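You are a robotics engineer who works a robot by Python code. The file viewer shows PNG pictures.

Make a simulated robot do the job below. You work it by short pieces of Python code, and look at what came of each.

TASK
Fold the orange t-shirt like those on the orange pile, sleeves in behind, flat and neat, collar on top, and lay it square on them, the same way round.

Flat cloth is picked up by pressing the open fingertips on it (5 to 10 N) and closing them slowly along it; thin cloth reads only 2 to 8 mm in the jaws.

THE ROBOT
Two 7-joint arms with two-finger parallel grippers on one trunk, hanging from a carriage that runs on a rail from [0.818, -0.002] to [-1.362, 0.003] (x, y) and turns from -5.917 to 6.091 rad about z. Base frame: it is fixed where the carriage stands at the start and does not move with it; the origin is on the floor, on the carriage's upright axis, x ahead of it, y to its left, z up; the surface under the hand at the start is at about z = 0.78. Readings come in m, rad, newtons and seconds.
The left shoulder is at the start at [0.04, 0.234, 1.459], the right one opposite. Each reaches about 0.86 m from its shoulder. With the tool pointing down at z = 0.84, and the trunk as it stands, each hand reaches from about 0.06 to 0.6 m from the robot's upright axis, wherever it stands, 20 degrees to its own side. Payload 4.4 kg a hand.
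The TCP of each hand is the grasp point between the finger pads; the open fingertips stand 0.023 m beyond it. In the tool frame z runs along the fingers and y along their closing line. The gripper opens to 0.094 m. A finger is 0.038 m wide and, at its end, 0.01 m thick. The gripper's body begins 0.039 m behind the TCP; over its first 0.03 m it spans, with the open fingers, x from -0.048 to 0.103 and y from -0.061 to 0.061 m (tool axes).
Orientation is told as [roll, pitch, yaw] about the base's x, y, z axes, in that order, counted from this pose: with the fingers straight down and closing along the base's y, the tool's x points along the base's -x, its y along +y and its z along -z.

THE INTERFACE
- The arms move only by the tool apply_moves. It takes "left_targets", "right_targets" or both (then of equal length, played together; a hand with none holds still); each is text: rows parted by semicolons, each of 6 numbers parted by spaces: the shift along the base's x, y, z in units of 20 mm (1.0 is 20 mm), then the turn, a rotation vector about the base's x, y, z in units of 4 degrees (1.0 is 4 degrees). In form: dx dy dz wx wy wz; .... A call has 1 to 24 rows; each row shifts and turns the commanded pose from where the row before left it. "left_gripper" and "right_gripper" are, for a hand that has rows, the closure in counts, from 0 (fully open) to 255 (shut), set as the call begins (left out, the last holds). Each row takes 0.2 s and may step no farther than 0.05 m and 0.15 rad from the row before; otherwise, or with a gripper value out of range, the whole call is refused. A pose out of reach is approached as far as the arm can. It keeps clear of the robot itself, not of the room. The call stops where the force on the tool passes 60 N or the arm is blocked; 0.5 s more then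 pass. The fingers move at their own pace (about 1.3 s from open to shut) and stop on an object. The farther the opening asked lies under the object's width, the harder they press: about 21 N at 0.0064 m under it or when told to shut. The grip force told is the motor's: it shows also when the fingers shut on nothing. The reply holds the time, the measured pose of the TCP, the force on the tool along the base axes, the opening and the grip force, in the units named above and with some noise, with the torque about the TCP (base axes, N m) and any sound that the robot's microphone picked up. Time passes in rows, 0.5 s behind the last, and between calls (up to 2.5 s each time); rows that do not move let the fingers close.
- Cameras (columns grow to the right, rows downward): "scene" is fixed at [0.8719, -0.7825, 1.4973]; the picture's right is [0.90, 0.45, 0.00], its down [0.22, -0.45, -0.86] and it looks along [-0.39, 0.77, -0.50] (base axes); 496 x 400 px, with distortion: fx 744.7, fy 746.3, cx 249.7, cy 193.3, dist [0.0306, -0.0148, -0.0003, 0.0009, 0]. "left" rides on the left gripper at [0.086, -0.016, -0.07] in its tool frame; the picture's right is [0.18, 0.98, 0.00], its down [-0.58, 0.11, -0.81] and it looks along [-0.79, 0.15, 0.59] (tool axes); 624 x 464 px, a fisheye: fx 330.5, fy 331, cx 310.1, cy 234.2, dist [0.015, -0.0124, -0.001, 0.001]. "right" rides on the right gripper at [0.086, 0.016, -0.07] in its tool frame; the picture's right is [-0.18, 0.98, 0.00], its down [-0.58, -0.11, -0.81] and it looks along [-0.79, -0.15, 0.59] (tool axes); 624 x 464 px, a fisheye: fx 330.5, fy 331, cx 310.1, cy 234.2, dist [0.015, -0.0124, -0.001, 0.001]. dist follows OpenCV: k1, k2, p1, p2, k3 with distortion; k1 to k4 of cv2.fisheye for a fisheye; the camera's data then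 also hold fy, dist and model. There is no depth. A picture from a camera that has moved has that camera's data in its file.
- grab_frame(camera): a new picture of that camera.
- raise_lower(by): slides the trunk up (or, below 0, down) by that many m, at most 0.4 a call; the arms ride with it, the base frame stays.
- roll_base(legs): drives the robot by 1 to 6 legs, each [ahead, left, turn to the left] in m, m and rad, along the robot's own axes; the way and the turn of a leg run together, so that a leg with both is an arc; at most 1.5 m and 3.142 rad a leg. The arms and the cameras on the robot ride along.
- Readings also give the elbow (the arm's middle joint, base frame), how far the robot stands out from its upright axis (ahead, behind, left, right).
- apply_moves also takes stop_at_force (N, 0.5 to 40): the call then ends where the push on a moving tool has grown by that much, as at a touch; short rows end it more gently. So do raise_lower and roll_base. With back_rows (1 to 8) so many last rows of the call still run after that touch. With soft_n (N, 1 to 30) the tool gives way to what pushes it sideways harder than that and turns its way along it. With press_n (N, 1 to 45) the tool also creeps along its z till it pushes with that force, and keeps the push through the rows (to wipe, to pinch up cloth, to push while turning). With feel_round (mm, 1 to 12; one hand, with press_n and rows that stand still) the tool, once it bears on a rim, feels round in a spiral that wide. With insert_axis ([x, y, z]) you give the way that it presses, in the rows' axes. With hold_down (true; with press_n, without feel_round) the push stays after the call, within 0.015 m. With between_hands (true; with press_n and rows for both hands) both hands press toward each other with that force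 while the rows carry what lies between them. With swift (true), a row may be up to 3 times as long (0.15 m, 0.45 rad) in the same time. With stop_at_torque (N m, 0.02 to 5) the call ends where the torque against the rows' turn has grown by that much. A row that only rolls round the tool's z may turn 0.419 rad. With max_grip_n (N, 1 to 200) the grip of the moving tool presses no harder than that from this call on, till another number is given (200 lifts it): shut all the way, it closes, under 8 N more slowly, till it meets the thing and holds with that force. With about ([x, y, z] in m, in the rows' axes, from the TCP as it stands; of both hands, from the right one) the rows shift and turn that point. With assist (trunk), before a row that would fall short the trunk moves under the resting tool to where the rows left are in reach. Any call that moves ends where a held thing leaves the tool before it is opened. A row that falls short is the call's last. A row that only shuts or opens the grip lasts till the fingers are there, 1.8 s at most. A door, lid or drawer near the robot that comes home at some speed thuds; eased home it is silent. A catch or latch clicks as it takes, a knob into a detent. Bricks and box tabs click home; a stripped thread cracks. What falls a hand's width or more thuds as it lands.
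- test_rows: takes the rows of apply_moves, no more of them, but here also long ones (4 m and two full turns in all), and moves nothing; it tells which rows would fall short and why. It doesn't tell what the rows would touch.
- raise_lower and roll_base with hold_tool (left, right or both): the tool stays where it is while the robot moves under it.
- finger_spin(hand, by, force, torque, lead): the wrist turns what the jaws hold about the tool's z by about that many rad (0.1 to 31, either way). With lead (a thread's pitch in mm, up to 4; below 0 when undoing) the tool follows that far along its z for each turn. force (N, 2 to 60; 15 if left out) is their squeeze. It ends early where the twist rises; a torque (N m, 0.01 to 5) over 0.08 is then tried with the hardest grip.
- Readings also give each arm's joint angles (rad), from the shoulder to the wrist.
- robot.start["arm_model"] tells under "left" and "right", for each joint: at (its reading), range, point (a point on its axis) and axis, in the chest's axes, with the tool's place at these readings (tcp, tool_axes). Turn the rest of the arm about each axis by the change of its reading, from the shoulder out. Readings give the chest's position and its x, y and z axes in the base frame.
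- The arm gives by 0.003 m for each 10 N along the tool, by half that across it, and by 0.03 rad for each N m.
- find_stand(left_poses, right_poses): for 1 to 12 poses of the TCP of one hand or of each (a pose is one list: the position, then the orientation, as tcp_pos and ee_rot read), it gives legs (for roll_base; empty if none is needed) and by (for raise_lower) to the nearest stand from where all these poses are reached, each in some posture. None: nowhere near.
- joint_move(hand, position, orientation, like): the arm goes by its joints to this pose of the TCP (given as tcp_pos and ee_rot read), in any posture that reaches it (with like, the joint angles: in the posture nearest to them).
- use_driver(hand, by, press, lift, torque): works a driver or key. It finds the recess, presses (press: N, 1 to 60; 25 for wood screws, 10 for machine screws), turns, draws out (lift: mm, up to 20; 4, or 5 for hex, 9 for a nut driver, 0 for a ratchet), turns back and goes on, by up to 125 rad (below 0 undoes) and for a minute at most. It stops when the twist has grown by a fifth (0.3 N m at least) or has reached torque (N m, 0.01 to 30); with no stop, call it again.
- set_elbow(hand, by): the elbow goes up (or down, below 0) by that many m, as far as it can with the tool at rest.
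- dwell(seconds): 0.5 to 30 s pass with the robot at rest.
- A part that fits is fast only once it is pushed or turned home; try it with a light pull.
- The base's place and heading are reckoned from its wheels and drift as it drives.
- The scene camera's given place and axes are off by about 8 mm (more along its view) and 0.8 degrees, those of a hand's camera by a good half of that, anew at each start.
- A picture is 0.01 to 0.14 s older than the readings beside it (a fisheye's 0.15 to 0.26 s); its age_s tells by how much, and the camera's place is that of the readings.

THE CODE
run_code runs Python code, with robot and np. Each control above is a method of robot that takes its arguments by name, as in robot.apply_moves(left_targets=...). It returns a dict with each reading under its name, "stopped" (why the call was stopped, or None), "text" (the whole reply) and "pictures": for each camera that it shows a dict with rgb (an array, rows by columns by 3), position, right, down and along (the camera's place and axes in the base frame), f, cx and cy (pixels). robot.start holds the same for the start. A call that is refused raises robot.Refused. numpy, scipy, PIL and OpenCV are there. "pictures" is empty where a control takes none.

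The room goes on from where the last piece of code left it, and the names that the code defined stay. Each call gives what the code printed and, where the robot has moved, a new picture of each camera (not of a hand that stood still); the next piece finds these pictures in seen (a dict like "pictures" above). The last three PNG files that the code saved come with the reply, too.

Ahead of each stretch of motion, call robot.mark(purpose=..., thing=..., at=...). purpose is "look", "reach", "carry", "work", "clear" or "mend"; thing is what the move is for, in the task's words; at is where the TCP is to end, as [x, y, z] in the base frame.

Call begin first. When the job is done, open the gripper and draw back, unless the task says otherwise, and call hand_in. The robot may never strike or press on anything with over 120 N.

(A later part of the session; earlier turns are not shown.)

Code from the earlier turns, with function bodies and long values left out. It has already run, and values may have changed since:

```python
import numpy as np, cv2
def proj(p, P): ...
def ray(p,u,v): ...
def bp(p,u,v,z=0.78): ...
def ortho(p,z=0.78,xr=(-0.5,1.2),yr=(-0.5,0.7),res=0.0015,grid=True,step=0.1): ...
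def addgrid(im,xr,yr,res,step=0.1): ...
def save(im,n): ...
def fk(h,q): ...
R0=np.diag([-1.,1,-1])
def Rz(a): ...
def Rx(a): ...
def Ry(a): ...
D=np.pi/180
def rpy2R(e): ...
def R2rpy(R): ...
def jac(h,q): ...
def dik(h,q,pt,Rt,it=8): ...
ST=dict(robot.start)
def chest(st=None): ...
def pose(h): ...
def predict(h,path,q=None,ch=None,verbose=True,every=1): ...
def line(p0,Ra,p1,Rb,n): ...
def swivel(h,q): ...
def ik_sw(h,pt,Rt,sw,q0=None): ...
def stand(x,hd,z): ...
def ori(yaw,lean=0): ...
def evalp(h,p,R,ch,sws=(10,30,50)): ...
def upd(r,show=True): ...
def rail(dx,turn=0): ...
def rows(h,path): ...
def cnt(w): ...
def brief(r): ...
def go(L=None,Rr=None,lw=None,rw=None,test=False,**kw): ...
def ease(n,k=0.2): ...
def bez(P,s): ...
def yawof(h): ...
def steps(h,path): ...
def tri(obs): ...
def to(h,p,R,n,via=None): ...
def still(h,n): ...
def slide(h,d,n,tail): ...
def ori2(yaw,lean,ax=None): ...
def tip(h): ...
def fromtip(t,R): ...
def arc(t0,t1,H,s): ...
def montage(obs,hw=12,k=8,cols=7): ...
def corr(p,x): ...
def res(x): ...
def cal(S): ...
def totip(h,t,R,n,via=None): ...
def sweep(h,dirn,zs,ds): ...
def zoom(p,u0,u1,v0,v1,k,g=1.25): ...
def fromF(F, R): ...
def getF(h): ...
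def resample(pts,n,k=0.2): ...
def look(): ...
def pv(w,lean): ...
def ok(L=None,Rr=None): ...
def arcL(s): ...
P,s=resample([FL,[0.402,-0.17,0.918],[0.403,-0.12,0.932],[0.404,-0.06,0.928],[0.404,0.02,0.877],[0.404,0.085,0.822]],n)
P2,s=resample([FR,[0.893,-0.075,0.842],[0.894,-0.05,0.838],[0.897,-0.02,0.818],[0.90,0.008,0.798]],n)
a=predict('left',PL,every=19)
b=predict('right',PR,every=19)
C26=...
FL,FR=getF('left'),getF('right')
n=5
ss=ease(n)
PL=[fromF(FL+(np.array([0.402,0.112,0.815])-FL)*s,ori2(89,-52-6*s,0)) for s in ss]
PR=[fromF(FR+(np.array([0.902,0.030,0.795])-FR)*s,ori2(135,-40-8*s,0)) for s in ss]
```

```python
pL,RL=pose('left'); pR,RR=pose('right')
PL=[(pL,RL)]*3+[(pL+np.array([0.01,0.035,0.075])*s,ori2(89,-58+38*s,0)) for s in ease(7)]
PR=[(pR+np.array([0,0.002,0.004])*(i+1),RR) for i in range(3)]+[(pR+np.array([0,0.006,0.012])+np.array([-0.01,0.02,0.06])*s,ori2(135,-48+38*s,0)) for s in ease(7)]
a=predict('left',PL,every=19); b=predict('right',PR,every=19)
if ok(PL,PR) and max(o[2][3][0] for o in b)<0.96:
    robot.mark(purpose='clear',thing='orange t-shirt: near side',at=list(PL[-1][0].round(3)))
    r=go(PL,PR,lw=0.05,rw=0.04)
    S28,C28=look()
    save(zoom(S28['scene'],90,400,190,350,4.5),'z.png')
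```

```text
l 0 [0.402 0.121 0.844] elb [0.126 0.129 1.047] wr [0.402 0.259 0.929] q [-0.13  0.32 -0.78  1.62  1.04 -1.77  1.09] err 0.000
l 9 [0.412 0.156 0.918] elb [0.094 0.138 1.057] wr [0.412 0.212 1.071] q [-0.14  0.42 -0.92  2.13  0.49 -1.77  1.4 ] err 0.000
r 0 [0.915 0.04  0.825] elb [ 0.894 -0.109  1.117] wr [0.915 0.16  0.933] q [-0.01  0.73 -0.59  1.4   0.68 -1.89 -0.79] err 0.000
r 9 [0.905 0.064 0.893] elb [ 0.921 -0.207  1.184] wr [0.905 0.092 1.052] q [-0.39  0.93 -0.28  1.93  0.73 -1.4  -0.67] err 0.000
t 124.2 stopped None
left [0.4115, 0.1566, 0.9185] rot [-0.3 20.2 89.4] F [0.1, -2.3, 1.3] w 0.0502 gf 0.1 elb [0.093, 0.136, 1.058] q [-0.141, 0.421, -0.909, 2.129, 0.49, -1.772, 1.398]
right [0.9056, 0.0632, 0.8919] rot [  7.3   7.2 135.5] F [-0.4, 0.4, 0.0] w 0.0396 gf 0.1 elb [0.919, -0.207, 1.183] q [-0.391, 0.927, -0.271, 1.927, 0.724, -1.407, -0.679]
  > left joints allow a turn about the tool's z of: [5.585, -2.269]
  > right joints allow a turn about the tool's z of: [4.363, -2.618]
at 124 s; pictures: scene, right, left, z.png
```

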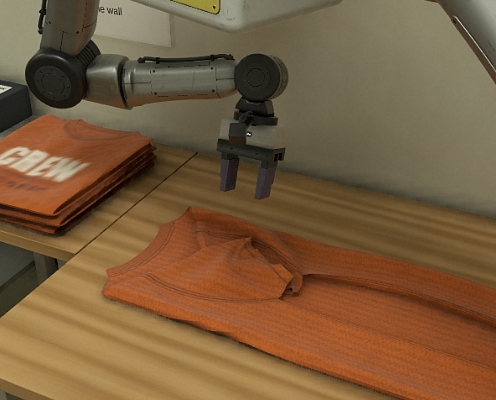

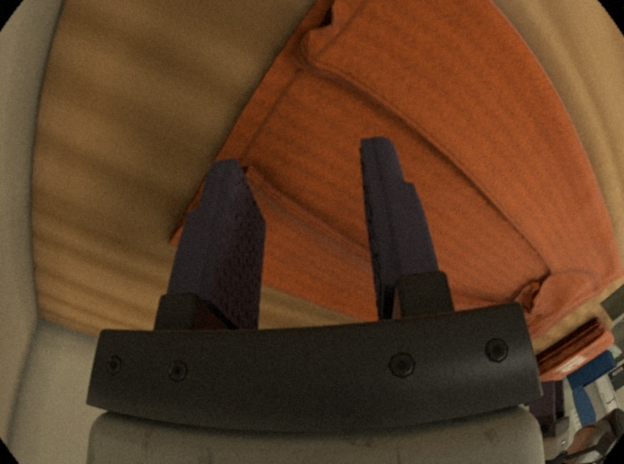

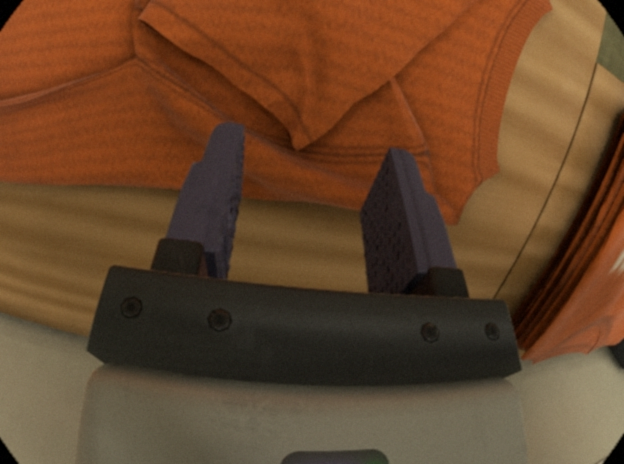

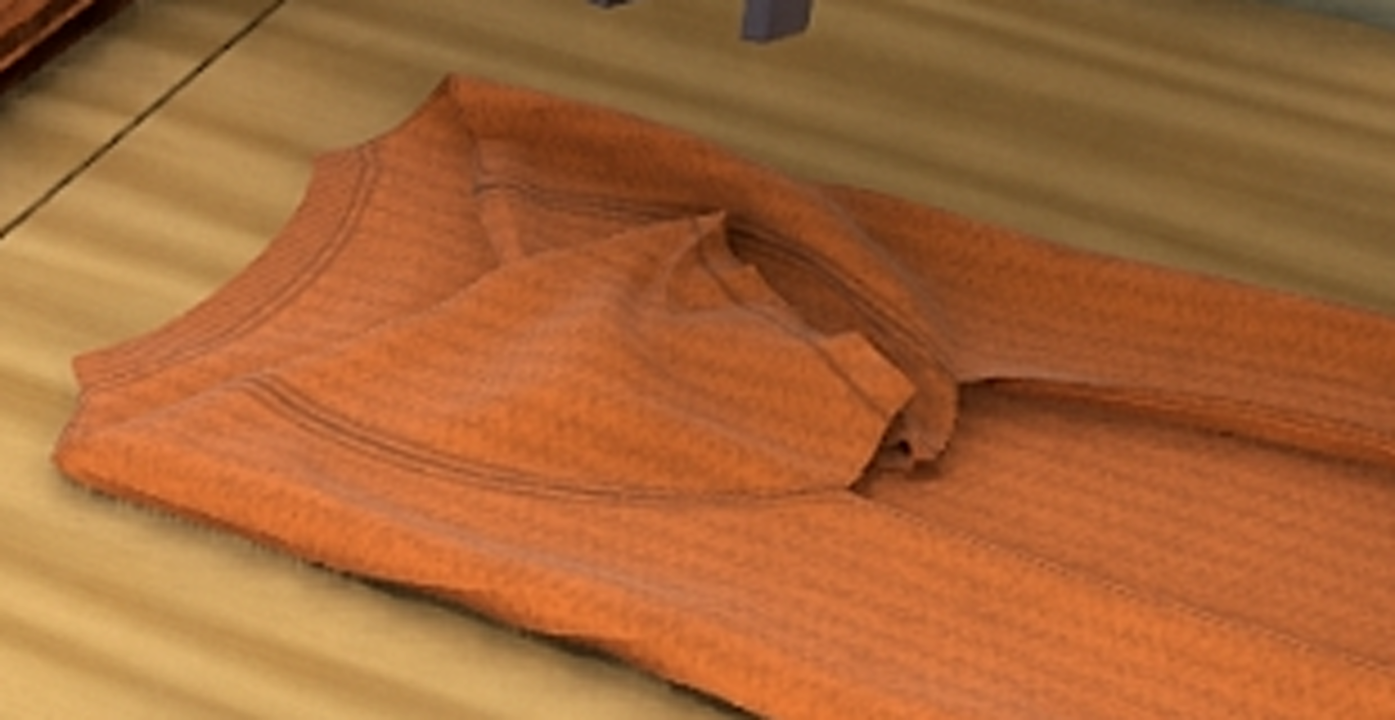

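```python
print('near sleeve tip',tri([(C28['left'],297,149),(C28['scene'],250.4,237.1)]))
print('far shoulder corner',tri([(C28['left'],455,225),(C28['scene'],190,206.5)]))
print('far neck',tri([(C28['left'],499,174),(C28['scene'],160,225)]))
print('near neck',tri([(C28['left'],553,6),(C28['scene'],106.5,269.5)]))
print('far hem corner',bp(C28['right'],169,240,0.787))
save(np.hstack([ortho(C28['right'],0.788,xr=(0.5,0.98),yr=(-0.12,0.3),res=0.0006,step=0.05),ortho(C28['left'],0.79,xr=(0.18,0.66),yr=(-0.12,0.3),res=0.0006,step=0.05)]),'o1.png')
def oriY(yaw,lean): return Ry(-lean*D)@Rz(yaw*D)@R0     # lean>0: body leans to -x
def fromE(E,R,sgn): return (np.array(E,float)-0.023*R[:,2]+sgn*0.019*R[:,0],R)   # sgn=+1: E is the end away from the camera
def sim(hd,xb,zc,dx,yl,yr,sg,sw0=(15,25),show=False):
    out={}
    for h,yw,y,sw in (('left',yl,0.195,sw0[0]),('right',yr,-0.044,sw0[1])):
        ch=stand(xb,hd,zc); p,R=fromE([0.90,y,0.783],oriY(yw,0),sg)
        q,e=ik_sw(h,ch[1].T@(p-ch[0]),ch[1].T@R,sw*D)
        P1=[fromE([0.90-0.17*s,y,0.783+0.2*s],oriY(yw,22*s),sg) for s in np.linspace(0,1,8)]
        a=predict(h,P1,q=q,ch=ch,verbose=False)
        ch2=stand(xb-dx,hd,zc)
        P2=[fromE([0.73-dx-(0.73-dx-0.28)*s,y,0.983-0.175*s],oriY(yw,22+28*s),sg) for s in np.linspace(0,1,10)]
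        b=predict(h,P2,q=a[-1][0],ch=ch2,verbose=False); o=a+b
        Q=np.array([x[0] for x in o]); E=np.array([x[2][3] for x in o])
        print(hd,xb,zc,h,'err %.3f'%max(x[1] for x in o),'elb maxx %.2f maxy %.2f'%(E[:,0].max(),E[:,1].max()),'qmin',Q.min(0).round(2),'qmax',Q.max(0).round(2))
for hd in (0,15,30):
    sim(hd,0.53,1.46,0.21,45,-45,-1)
    sim(hd,0.53,1.46,0.21,225,135,1)
```

```text
near sleeve tip (array([0.4104, 0.173 , 0.8019]), [array([-0.2,  0.1]), array([-0.1, -0. ])])
far shoulder corner (array([0.2687, 0.216 , 0.8012]), [array([0.7, 0.2]), array([0.3, 0.2])])
far neck (array([0.2308, 0.1693, 0.7796]), [array([-1.5, -0.6]), array([-0.6, -0.6])])
near neck (array([0.23  , 0.0095, 0.7845]), [array([-0.5, -0.2]), array([-0.2, -0.2])])
far hem corner [0.93228883 0.20451078 0.787     ]
0 0.53 1.46 left err 0.000 elb maxx 0.62 maxy 0.32 qmin [-1.11 -0.25 -0.24  1.27 -0.67 -1.38  0.99] qmax [0.04 0.24 0.25 2.39 0.12 0.55 1.36]
0 0.53 1.46 right err 0.000 elb maxx 0.65 maxy -0.20 qmin [-0.77 -0.04 -0.98  1.13 -1.76 -1.51  1.29] qmax [ 0.14  0.27 -0.52  2.24  0.03 -0.9   2.87]
0 0.53 1.46 left err 0.000 elb maxx 0.62 maxy 0.32 qmin [-1.11 -0.25 -0.24  1.27 -0.67 -1.38 -2.15] qmax [ 0.04  0.24  0.25  2.39  0.12  0.55 -1.78]
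0 0.53 1.46 right err 0.000 elb maxx 0.65 maxy -0.20 qmin [-0.77 -0.04 -0.98  1.13 -1.76 -1.51 -1.85] qmax [ 0.14  0.27 -0.52  2.24  0.03 -0.9  -0.27]
15 0.53 1.46 left err 0.000 elb maxx 0.62 maxy 0.25 qmin [-1.01 -0.07 -0.35  1.05 -0.35 -1.43  0.86] qmax [ 0.2   0.25 -0.07  2.31  0.    0.33  1.05]
15 0.53 1.46 right err 0.000 elb maxx 0.67 maxy -0.24 qmin [-0.79  0.09 -0.98  1.22 -1.71 -1.52  1.45] qmax [ 0.01  0.25 -0.44  2.31  0.13 -1.06  2.99]
15 0.53 1.46 left err 0.000 elb maxx 0.61 maxy 0.25 qmin [-1.01 -0.07 -0.34  1.05 -0.35 -1.43 -2.29] qmax [ 0.2   0.25 -0.07  2.31  0.    0.33 -2.1 ]
15 0.53 1.46 right err 0.000 elb maxx 0.67 maxy -0.24 qmin [-0.79  0.09 -0.98  1.22 -1.71 -1.52 -1.69] qmax [ 0.02  0.25 -0.44  2.31  0.13 -1.06 -0.15]
30 0.53 1.46 left err 0.000 elb maxx 0.63 maxy 0.22 qmin [-0.85 -0.27 -0.42  0.72 -0.13 -1.47  0.63] qmax [ 0.35  0.39 -0.33  2.2   0.11  0.17  0.75]
30 0.53 1.46 right err 0.203 elb maxx 0.71 maxy -0.28 qmin [-0.84  0.02 -1.75  1.2  -1.6  -1.91  1.62] qmax [-0.15  0.31 -0.34  2.37  0.22 -1.17  3.  ]
30 0.53 1.46 left err 0.000 elb maxx 0.63 maxy 0.22 qmin [-0.85 -0.27 -0.42  0.72 -0.13 -1.47 -2.51] qmax [ 0.34  0.39 -0.33  2.2   0.11  0.17 -2.39]
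30 0.53 1.46 right err 0.000 elb maxx 0.71 maxy -0.26 qmin [-0.84 -0.05 -0.91  1.11 -1.68 -1.5  -1.52] qmax [-0.15  0.29 -0.34  2.37  0.22 -1.17 -0.02]
at 124 s; pictures: o1.png
```

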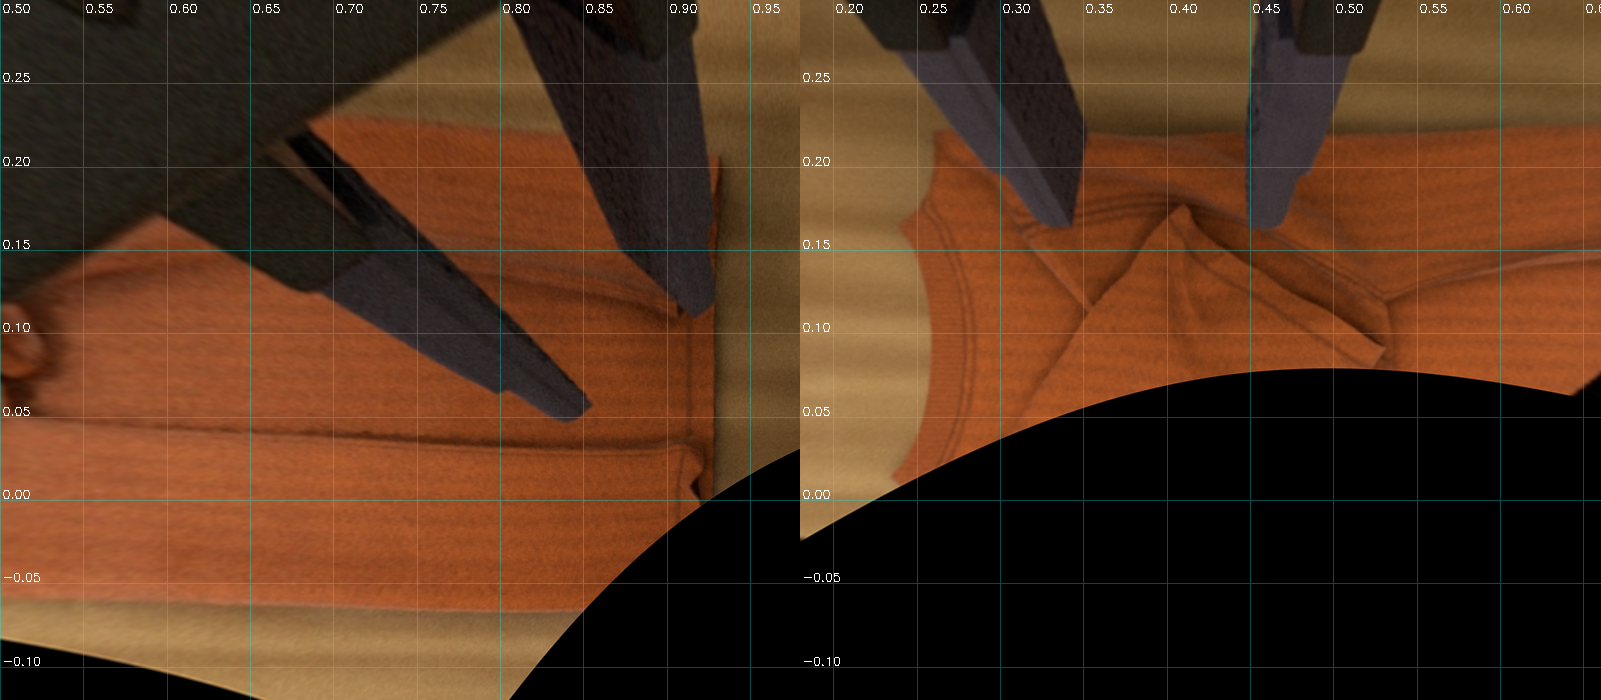

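```python
zc=1.465
ch=stand(0.4315,69.5,zc)
pl=np.array([0.2,0.2,-0.50]); Rl=Rz(-150*D)@R0
ql,e=ik_sw('left',pl,Rl,14*D,q0=np.array([-0.4,0.2,-0.2,2.1,0,-1.6,-2.3])); print(ql.round(2),e)
qa=np.array(ST['left_joint angles'])
for s in np.linspace(0,1,7):
    p,R,pts=fk('left',qa+(ql-qa)*s); W=lambda v: (ch[1]@v+ch[0]).round(3)
    print(W(p),'elb',W(pts[3]),'cam',W(p+R@[0.1,0,-0.07]))
pR,RR=pose('right'); pR=pR+[0,0,zc-1.4085]; q=np.array(ST['right_joint angles'])
for xb,hd in [(0.4315,h) for h in np.linspace(69.5,15,8)]+[(x,15) for x in (0.46,0.5,0.53)]:
    o=predict('right',[(pR,RR)],q=q,ch=stand(xb,hd,zc)); q=o[0][0]
o=predict('right',line(pR,RR,[0.9135,-0.057,0.805],ori(135),6),q=q,ch=stand(0.53,15,zc),every=9); print(swivel('right',o[-1][0])/D)
c,C=stand(0.53,15,zc)
o=predict('left',line(c+C@pl,C@Rl,[0.92,0.197,0.805],ori(225),8),q=ql,ch=(c,C),every=3); print(swivel('left',o[-1][0])/D)
```

```text
[-0.51  0.15 -0.21  2.2   0.02 -1.67 -2.36] 1.1168015473911228e-11
[0.411 0.158 0.975] elb [0.093 0.137 1.114] cam [0.41  0.088 1.075]
[0.416 0.179 0.977] elb [0.099 0.113 1.111] cam [0.362 0.115 1.066]
[0.413 0.2   0.977] elb [0.105 0.089 1.111] cam [0.321 0.163 1.048]
[0.401 0.22  0.976] elb [0.11  0.065 1.112] cam [0.293 0.223 1.034]
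[0.38  0.237 0.973] elb [0.115 0.04  1.115] cam [0.282 0.284 1.029]
[0.351 0.25  0.969] elb [0.12  0.015 1.12 ] cam [0.285 0.332 1.032]
[0.314 0.257 0.965] elb [ 0.125 -0.009  1.127] cam [0.298 0.356 1.035]
r 0 [0.906 0.063 0.948] elb [ 0.92  -0.206  1.241] wr [0.906 0.092 1.108] q [-0.4   0.93 -0.27  1.93  0.73 -1.4  -0.68] err 0.000
r 0 [0.906 0.063 0.948] elb [ 0.89  -0.219  1.208] wr [0.906 0.092 1.108] q [-0.17  0.85 -0.41  1.87  0.69 -1.51 -0.77] err 0.000
r 0 [0.906 0.063 0.948] elb [ 0.86  -0.223  1.181] wr [0.906 0.092 1.108] q [ 0.02  0.75 -0.52  1.8   0.64 -1.6  -0.87] err 0.000
r 0 [0.906 0.063 0.948] elb [ 0.833 -0.222  1.163] wr [0.906 0.092 1.108] q [ 0.17  0.64 -0.63  1.72  0.59 -1.66 -0.96] err 0.000
r 0 [0.906 0.063 0.948] elb [ 0.808 -0.217  1.152] wr [0.906 0.092 1.108] q [ 0.3   0.52 -0.73  1.62  0.54 -1.69 -1.04] err 0.000
r 0 [0.906 0.063 0.948] elb [ 0.785 -0.209  1.148] wr [0.906 0.092 1.108] q [ 0.4   0.4  -0.82  1.52  0.5  -1.7  -1.12] err 0.000
r 0 [0.906 0.063 0.948] elb [ 0.764 -0.2    1.15 ] wr [0.906 0.092 1.108] q [ 0.49  0.28 -0.9   1.4   0.47 -1.69 -1.19] err 0.000
r 0 [0.906 0.063 0.948] elb [ 0.744 -0.188  1.157] wr [0.906 0.092 1.108] q [ 0.56  0.14 -0.98  1.26  0.45 -1.66 -1.26] err 0.000
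r 0 [0.906 0.063 0.948] elb [ 0.758 -0.197  1.147] wr [0.906 0.092 1.108] q [ 0.51  0.16 -0.99  1.36  0.43 -1.7  -1.21] err 0.000
r 0 [0.906 0.063 0.948] elb [ 0.779 -0.208  1.135] wr [0.906 0.092 1.108] q [ 0.44  0.17 -1.02  1.47  0.4  -1.74 -1.15] err 0.000
r 0 [0.906 0.063 0.948] elb [ 0.794 -0.215  1.127] wr [0.906 0.092 1.108] q [ 0.4   0.18 -1.04  1.54  0.38 -1.77 -1.1 ] err 0.000
r 0 [0.907 0.043 0.924] elb [ 0.787 -0.234  1.125] wr [0.907 0.067 1.085] q [ 0.37  0.23 -1.03  1.53  0.38 -1.68 -1.13] err 0.000
r 5 [ 0.914 -0.057  0.805] elb [ 0.758 -0.299  1.122] wr [ 0.913 -0.057  0.967] q [ 0.24  0.38 -0.99  1.3   0.45 -1.16 -1.31] err 0.000
58.78638927752195
l 0 [0.702 0.239 0.945] elb [0.376 0.24  1.113] wr [0.702 0.239 1.107] q [-0.43  0.12 -0.24  2.09  0.01 -1.65 -2.35] err 0.000
l 3 [0.796 0.221 0.885] elb [0.472 0.228 1.091] wr [0.796 0.221 1.047] q [-0.18  0.03 -0.28  1.71 -0.03 -1.53 -2.34] err 0.000
l 6 [0.889 0.203 0.825] elb [0.581 0.218 1.097] wr [0.889 0.203 0.987] q [ 0.1  -0.07 -0.29  1.21 -0.04 -1.32 -2.31] err 0.000
l 7 [0.92  0.197 0.805] elb [0.626 0.216 1.109] wr [0.92  0.197 0.967] q [ 0.21 -0.11 -0.29  0.98 -0.05 -1.22 -2.3 ] err 0.000
12.070161002931032
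at 124 s; pictures: none, as the robot has not moved
```

```python
sim(15,0.53,1.465,0.21,225,135,1,sw0=(19,59))
ql,e=ik_sw('left',pl,Rl,19*D,q0=ql)
robot.mark(purpose='reach',thing='orange t-shirt: hem corners',at=[0.67,0.245,0.965])
r=upd(robot.raise_lower(by=zc-ST['chest position'][2]),False)
c,C=chest()
r=upd(robot.joint_move(hand='left',position=list(c+C@pl),orientation=list(R2rpy(C@Rl)),like=list(ql)),False); brief(r)
hd=np.arctan2(C[1,0],C[0,0]); h2=15*D
if r['stopped'] is None and np.hypot(r['left_elbow'][0]-c[0],r['left_elbow'][1])<0.37:
    r=upd(robot.roll_base(legs=[[0,0,h2-hd],[0.1*np.cos(h2),-0.1*np.sin(h2),0]],hold_tool='right'),False); brief(r); print(r['robot x, y, heading'],r['chest position'],r['stands out'])
```

```text
15 0.53 1.465 left err 0.000 elb maxx 0.62 maxy 0.28 qmin [-1.   -0.04 -0.4   1.02 -0.48 -1.42 -2.25] qmax [ 0.21  0.3  -0.03  2.29  0.05  0.36 -1.98]
15 0.53 1.465 right err 0.000 elb maxx 0.76 maxy -0.29 qmin [-0.4   0.18 -1.56  1.19 -1.2  -1.73 -1.3 ] qmax [ 0.24  0.55 -0.99  2.3   0.45 -1.16 -0.09]
t 130.3 stopped None
left [0.3147, 0.2566, 0.965] rot [  0.2   0.2 -80.5] F [0.1, -0.7, -0.4] w 0.0502 gf 0.1 elb [0.115, -0.003, 1.127] q [-0.508, 0.185, -0.236, 2.203, 0.044, -1.66, -2.316]
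right [0.9058, 0.063, 0.9487] rot [  7.3   7.3 135.5] F [-0.6, 1.6, 0.8] w 0.0396 gf 0.2 elb [0.918, -0.207, 1.239] q [-0.393, 0.925, -0.265, 1.929, 0.724, -1.41, -0.681]
t 140.8 stopped None
left [0.6695, 0.246, 0.9651] rot [   0.2    0.2 -134.1] F [2.3, -1.6, 1.3] w 0.0502 gf 0.1 elb [0.342, 0.253, 1.127] q [-0.51, 0.185, -0.236, 2.204, 0.042, -1.662, -2.314]
right [0.9055, 0.0641, 0.9485] rot [  7.2   7.1 135.4] F [0.3, 1.0, 1.7] w 0.0396 gf 0.1 elb [0.795, -0.215, 1.126] q [0.389, 0.187, -1.026, 1.552, 0.374, -1.772, -1.096]
[0.5331, -0.0015, 0.272] [0.531, -0.001, 1.4645] [0.44, 0.19, 0.36, 0.35]
at 141 s; pictures: scene, right, left
```

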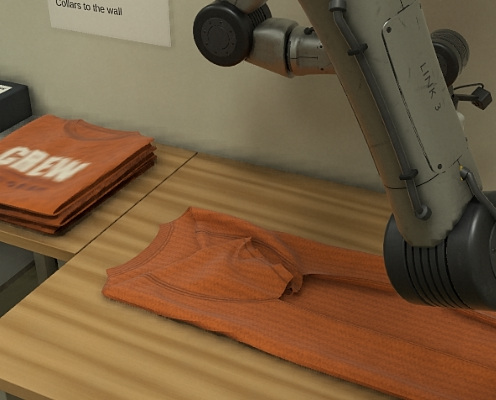

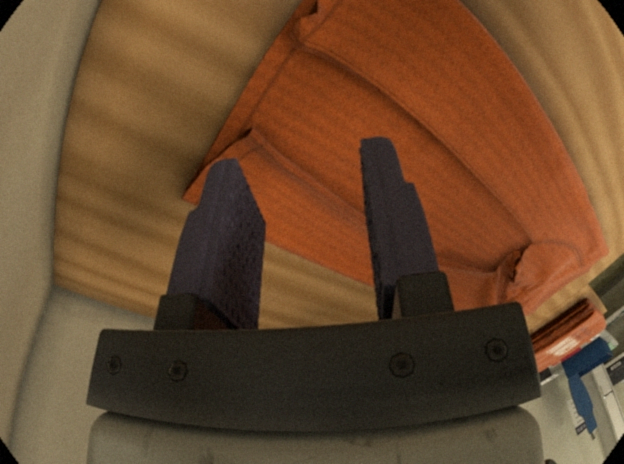

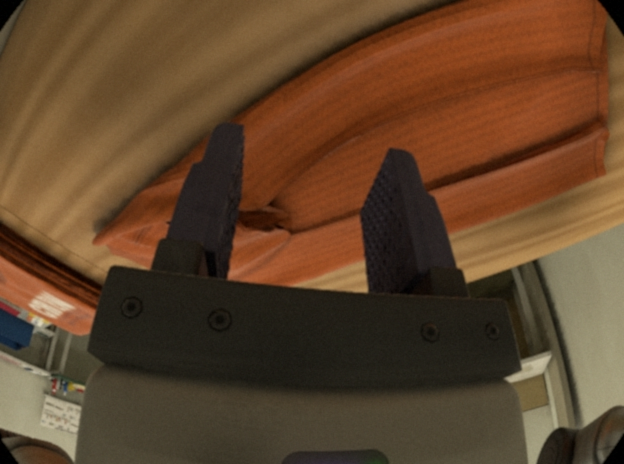

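```python
PL=totip('left',[0.921,0.199,0.825],ori(225),9,via=[[0.88,0.21,0.90]])
PR=totip('right',[0.915,-0.058,0.825],ori(135),9,via=[[0.912,-0.03,0.89]])
print(steps('left',PL),steps('right',PR)); predict('left',PL,every=19)
if ok(PL,PR):
    robot.mark(purpose='reach',thing='orange t-shirt: hem corners',at=list(PL[-1][0].round(3)))
    r=go(PL,PR,lw=0.058,rw=0.058)
    S29,C29=look()
    a=ortho(C29['left'],0.787,xr=(0.78,0.98),yr=(0.06,0.28),res=0.0004,step=0.02)
    b=ortho(C29['right'],0.787,xr=(0.78,0.98),yr=(-0.12,0.10),res=0.0004,step=0.02)
    save(np.hstack([a,b]),'o1.png')
```

```text
(np.float64(0.05), np.float64(0.002)) (np.float64(0.024), np.float64(0.023))
l 0 [0.692 0.242 0.96 ] elb [0.364 0.25  1.117] wr [0.691 0.242 1.122] q [-0.45  0.16 -0.25  2.16  0.03 -1.68 -2.31] err 0.000
l 8 [0.921 0.199 0.848] elb [0.608 0.222 1.103] wr [0.921 0.199 1.01 ] q [ 0.18 -0.08 -0.33  1.18 -0.02 -1.38 -2.29] err 0.000
t 143.0 stopped None
left [0.9211, 0.1979, 0.8475] rot [   0.    -0.1 -135.2] F [0.9, -0.1, 1.4] w 0.0582 gf 0.0 elb [0.609, 0.222, 1.103] q [0.178, -0.08, -0.335, 1.182, -0.016, -1.379, -2.285]
right [0.9152, -0.0589, 0.8481] rot [  0.   0. 135.] F [-1.0, 0.6, 1.4] w 0.0576 gf 0.1 elb [0.762, -0.323, 1.128] q [0.223, 0.442, -0.949, 1.492, 0.456, -1.288, -1.265]
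  > left joints allow a turn about the tool's z of: [1.396, -0.524]
  > right joints allow a turn about the tool's z of: [3.142, -2.618]
at 143 s; pictures: scene, right, left, o1.png
```

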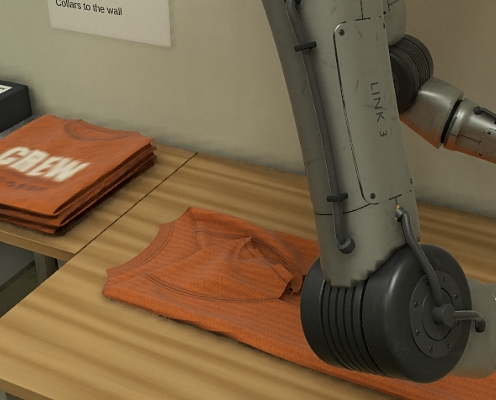

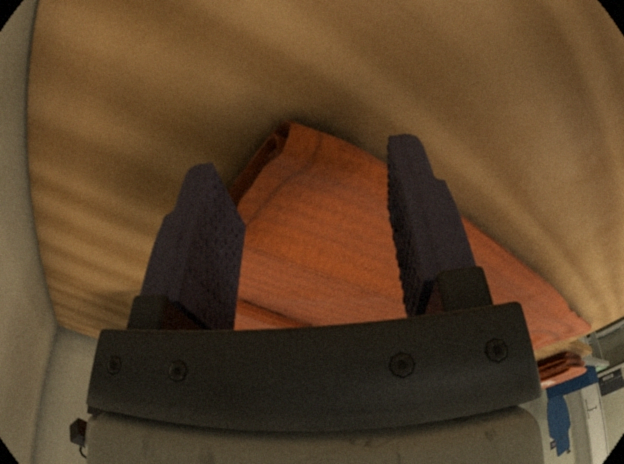

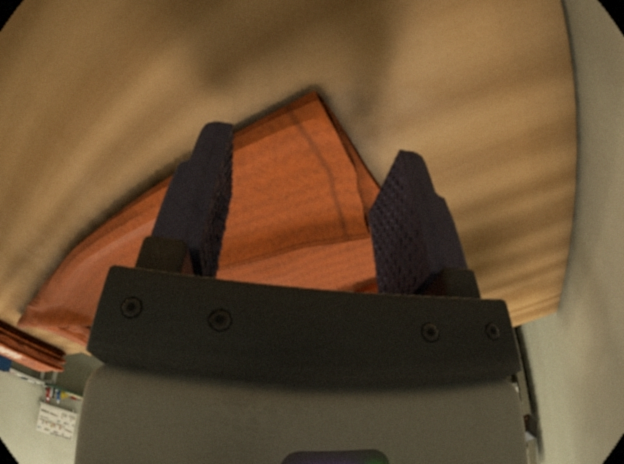

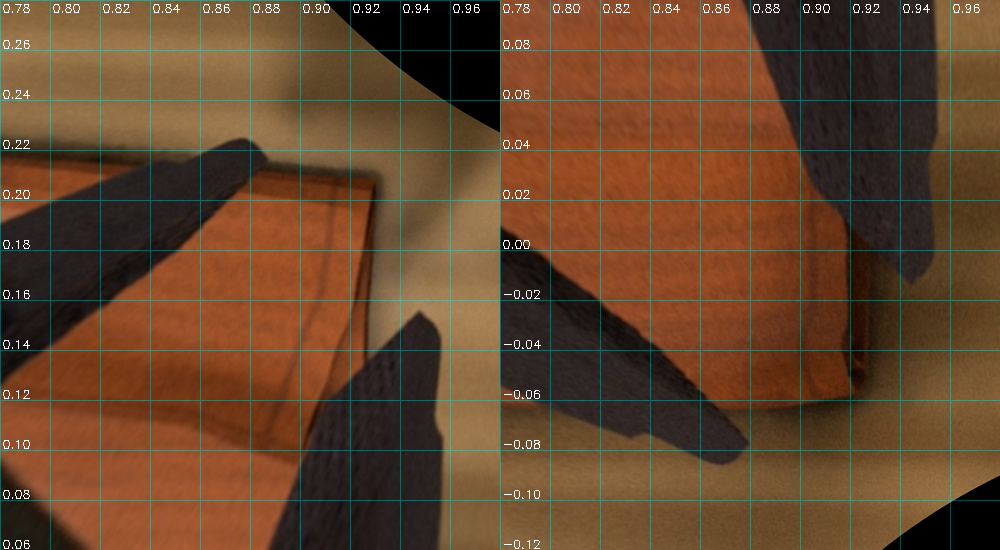

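```python
PL=totip('left',[0.919,0.199,0.7828],ori(225),5); PR=totip('right',[0.915,-0.049,0.7828],ori(135),5)
if ok(PL,PR):
    robot.mark(purpose='reach',thing='orange t-shirt: hem corners',at=list(PL[-1][0].round(3)))
    r=go(PL,PR)
    S30,C30=look()
    save(np.hstack([zoom(S30['left'],150,480,100,300,2),zoom(S30['right'],150,480,100,300,2)]),'z.png')
    if 2.5<r['left_ft_force'][2]<13 and 2.5<r['right_ft_force'][2]<13:
        def shift(h,d,n,tail,z):
            p,R=pose(h); p[2]=z; d=np.array(d,float); return [(p+d*(i+1)/n,R) for i in range(n)]+[(p+d,R)]*tail
        r=go(shift('left',[0,-0.009,0],4,2,0.8058),shift('right',[0,0.009,0],4,2,0.8058),lw=0,rw=0,max_grip_n=14)
```

```text
t 144.4 stopped None
left [0.9194, 0.1997, 0.8067] rot [   0.    -0.1 -134.7] F [0.5, -0.1, 2.6] w 0.0582 gf 0.0 elb [0.625, 0.224, 1.108] q [0.222, -0.087, -0.339, 0.99, -0.007, -1.229, -2.274]
right [0.9153, -0.0485, 0.8066] rot [  0.   0. 135.] F [-0.4, 2.4, 2.6] w 0.0576 gf 0.1 elb [0.761, -0.294, 1.12] q [0.239, 0.365, -0.97, 1.307, 0.438, -1.176, -1.3]
  > left joints allow a turn about the tool's z of: [1.222, -0.698]
  > right joints allow a turn about the tool's z of: [3.142, -2.618]
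t 146.5 stopped None
left [0.9198, 0.1902, 0.806] rot [   0.1   -0.2 -135. ] F [0.8, -0.3, 4.8] w 0.0098 gf 4.0 elb [0.626, 0.219, 1.108] q [0.222, -0.099, -0.347, 0.981, -0.012, -1.223, -2.265]
right [0.9161, -0.0395, 0.8059] rot [  0.   -0.1 134.9] F [-1.6, 2.2, 4.0] w 0.0088 gf 1.5 elb [0.763, -0.286, 1.119] q [0.25, 0.346, -0.974, 1.288, 0.436, -1.178, -1.297]
  > left joints allow a turn about the tool's z of: [1.396, -0.524]
  > right joints allow a turn about the tool's z of: [3.142, -2.618]
at 147 s; pictures: scene, right, left, z.png
```

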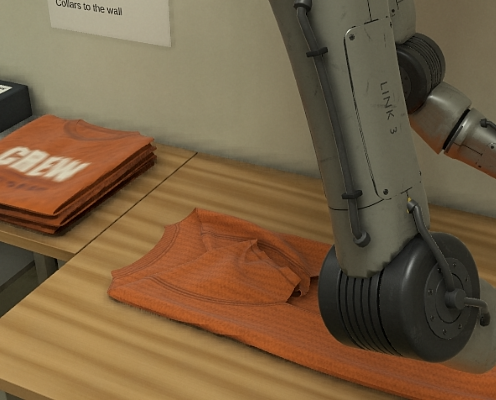

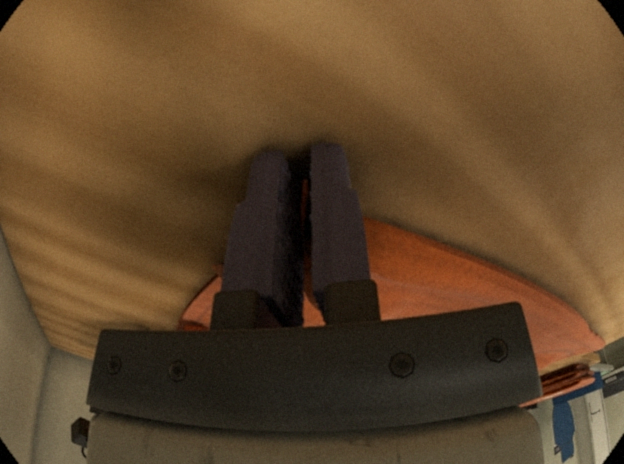

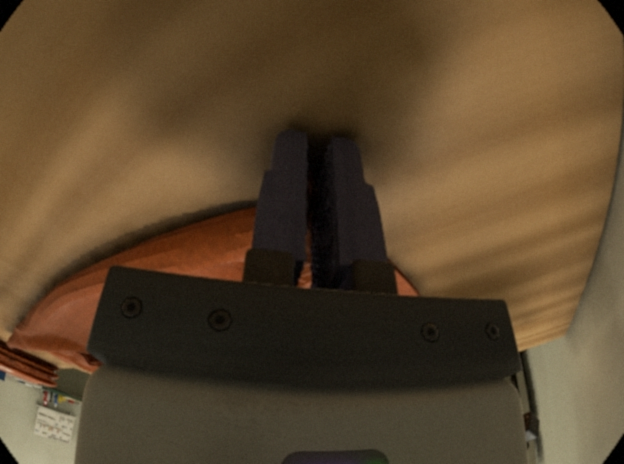

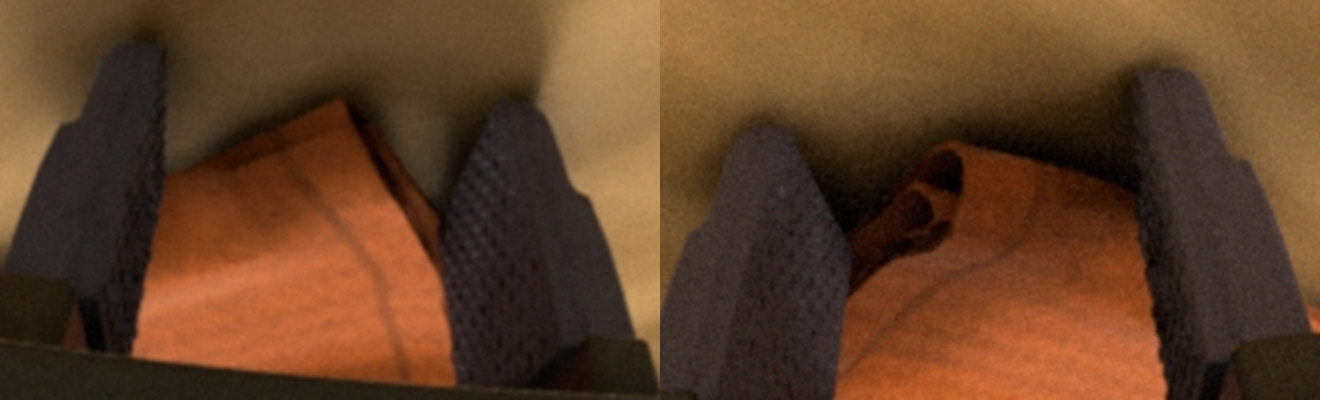

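```python
FL,FR=getF('left'),getF('right'); print(FL,FR)
n=11; ss=ease(n)
def up(F,dy,s): return bez([F,F+[-0.012,0,0.03],F+[-0.10,dy*0.5,0.125],F+[-0.172,dy,0.192]],s)
PL=[pose('left')]+[fromF(up(FL,0.006,s),oriY(225,22*s)) for s in ss]
PR=[pose('right')]+[fromF(up(FR,0.004,s),oriY(135,22*s)) for s in ss]
print(steps('left',PL),steps('right',PR)); a=predict('left',PL,every=19); b=predict('right',PR,every=19)
if ok(PL,PR):
    robot.mark(purpose='work',thing='orange t-shirt: fold hem up to the collar',at=list(PL[-1][0].round(3)))
    r=go(PL,PR)
```

```text
[0.9063514  0.1766811  0.78305715] [ 0.90266206 -0.02600295  0.78293805]
(np.float64(0.034), np.float64(0.041)) (np.float64(0.034), np.float64(0.041))
l 0 [0.92  0.19  0.806] elb [0.626 0.219 1.108] wr [0.92  0.191 0.968] q [ 0.22 -0.1  -0.35  0.98 -0.01 -1.22 -2.26] err 0.000
l 11 [0.738 0.196 1.001] elb [0.355 0.237 1.121] wr [0.678 0.196 1.152] q [-0.48  0.15 -0.38  2.26 -0.1  -1.38 -2.24] err 0.000
r 0 [ 0.916 -0.04   0.806] elb [ 0.763 -0.286  1.119] wr [ 0.916 -0.04   0.968] q [ 0.25  0.34 -0.97  1.29  0.44 -1.18 -1.3 ] err 0.000
r 11 [ 0.735 -0.035  1.001] elb [ 0.659 -0.36   1.118] wr [ 0.674 -0.035  1.151] q [-0.07  0.48 -1.2   2.24 -0.29 -1.74 -0.89] err 0.000
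t 150.3 stopped None
left [0.7373, 0.197, 1.0011] rot [  15.9   15.3 -132.6] F [0.8, 0.2, 1.4] w 0.0058 gf 12.7 elb [0.353, 0.232, 1.121] q [-0.487, 0.133, -0.37, 2.258, -0.103, -1.377, -2.248]
right [0.7337, -0.0359, 1.001] rot [-15.8  15.2 133. ] F [0.4, 1.8, 1.2] w 0.005 gf 11.8 elb [0.658, -0.361, 1.119] q [-0.077, 0.478, -1.197, 2.243, -0.29, -1.737, -0.897]
  > left joints allow a turn about the tool's z of: [2.793, -0.698]
  > right joints allow a turn about the tool's z of: [2.618, -3.491]
at 151 s; pictures: scene, right, left
```

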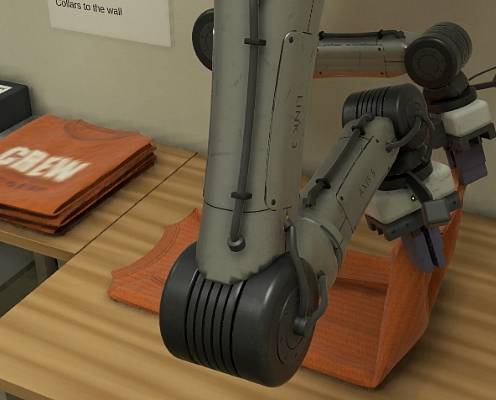

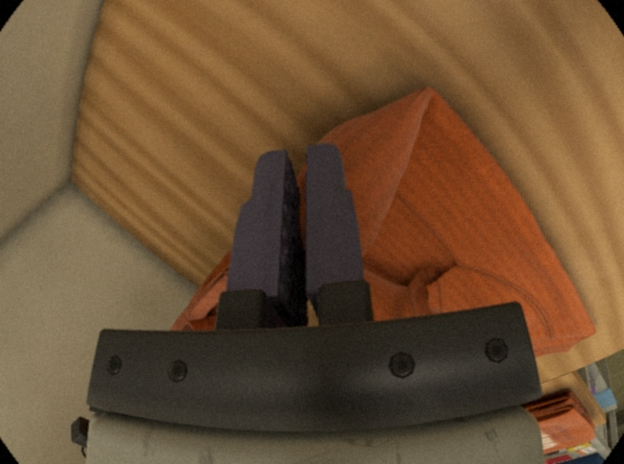

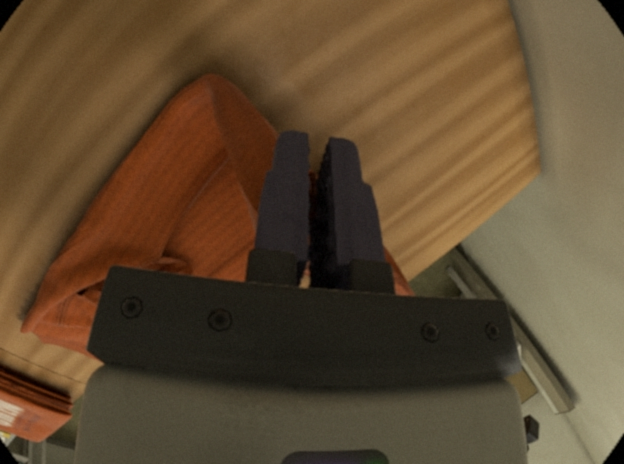

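```python
S31,C31=look(); save(zoom(S31['scene'],290,496,150,400,4),'z2.png')
robot.mark(purpose='work',thing='orange t-shirt: fold hem up to the collar',at=[0.35,0.2,0.85])
r=upd(robot.roll_base(legs=rail(-0.195)),False); brief(r); print(r['robot x, y, heading'])
FL,FR=getF('left'),getF('right'); print(FL,FR)
n=11; ss=ease(n)
PL=[fromF(FL+(np.array([0.36,0.190,0.83])-FL)*s,oriY(225,22+24*s)) for s in ss]
PR=[fromF(FR+(np.array([0.357,-0.017,0.83])-FR)*s,oriY(135,22+24*s)) for s in ss]
print(steps('left',PL),steps('right',PR)); a=predict('left',PL,every=19); b=predict('right',PR,every=19)
if ok(PL,PR) and max(o[2][3][1] for o in a)<0.34 and r['left_gripper_width']>0.002 and r['right_gripper_width']>0.002:
    r=go(PL,PR)
    S32,C32=look()
    save(zoom(S32['scene'],70,430,170,400,3.5),'z.png')
    save(ortho(C32['scene'],0.79,xr=(0.15,0.75),yr=(-0.15,0.3),res=0.0006,step=0.05),'o2.png')
```

```text
t 152.6 stopped None
left [0.545, 0.1973, 1.0009] rot [  15.9   15.3 -132.5] F [-0.3, -1.5, 0.2] w 0.0058 gf 13.1 elb [0.161, 0.232, 1.121] q [-0.487, 0.133, -0.37, 2.257, -0.103, -1.377, -2.248]
right [0.5414, -0.0355, 1.0009] rot [-15.8  15.2 133. ] F [0.0, 0.9, 1.4] w 0.005 gf 11.6 elb [0.465, -0.361, 1.119] q [-0.077, 0.478, -1.197, 2.241, -0.288, -1.737, -0.897]
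[0.3364, 0.0007, 0.275]
[0.54120865 0.1838277  0.97455379] [ 0.53743496 -0.02205251  0.97456669]
(np.float64(0.026), np.float64(0.044)) (np.float64(0.026), np.float64(0.044))
l 0 [0.537 0.198 0.995] elb [0.15  0.235 1.126] wr [0.474 0.198 1.144] q [-0.52  0.15 -0.37  2.25 -0.1  -1.32 -2.24] err 0.000
l 10 [0.353 0.203 0.856] elb [0.029 0.204 1.221] wr [0.236 0.204 0.968] q [-0.94  0.14 -0.17  1.73 -0.34  0.02 -2.1 ] err 0.000
r 0 [ 0.534 -0.035  0.995] elb [ 0.46  -0.361  1.118] wr [ 0.47  -0.035  1.144] q [-0.09  0.47 -1.22  2.22 -0.33 -1.72 -0.88] err 0.000
r 10 [ 0.35  -0.03   0.856] elb [ 0.344 -0.302  1.112] wr [ 0.233 -0.03   0.968] q [-0.32  0.24 -1.53  1.44 -1.07 -1.56 -0.28] err 0.000
t 156.2 stopped None
left [0.3533, 0.2038, 0.8555] rot [  36.5   30.6 -124.4] F [0.0, -0.8, 2.7] w 0.0056 gf 11.7 elb [0.029, 0.203, 1.22] q [-0.942, 0.136, -0.164, 1.73, -0.365, 0.024, -2.072]
right [0.3498, -0.0306, 0.8559] rot [-36.3  30.4 124.6] F [-1.8, 1.2, 2.0] w 0.005 gf 12.1 elb [0.345, -0.303, 1.111] q [-0.318, 0.239, -1.532, 1.443, -1.07, -1.56, -0.281]
  > left joints allow a turn about the tool's z of: [1.92, -6.283]
  > right joints allow a turn about the tool's z of: [3.316, -3.316]
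at 156 s; pictures: scene, right, left, z2.png, z.png, o2.png
```

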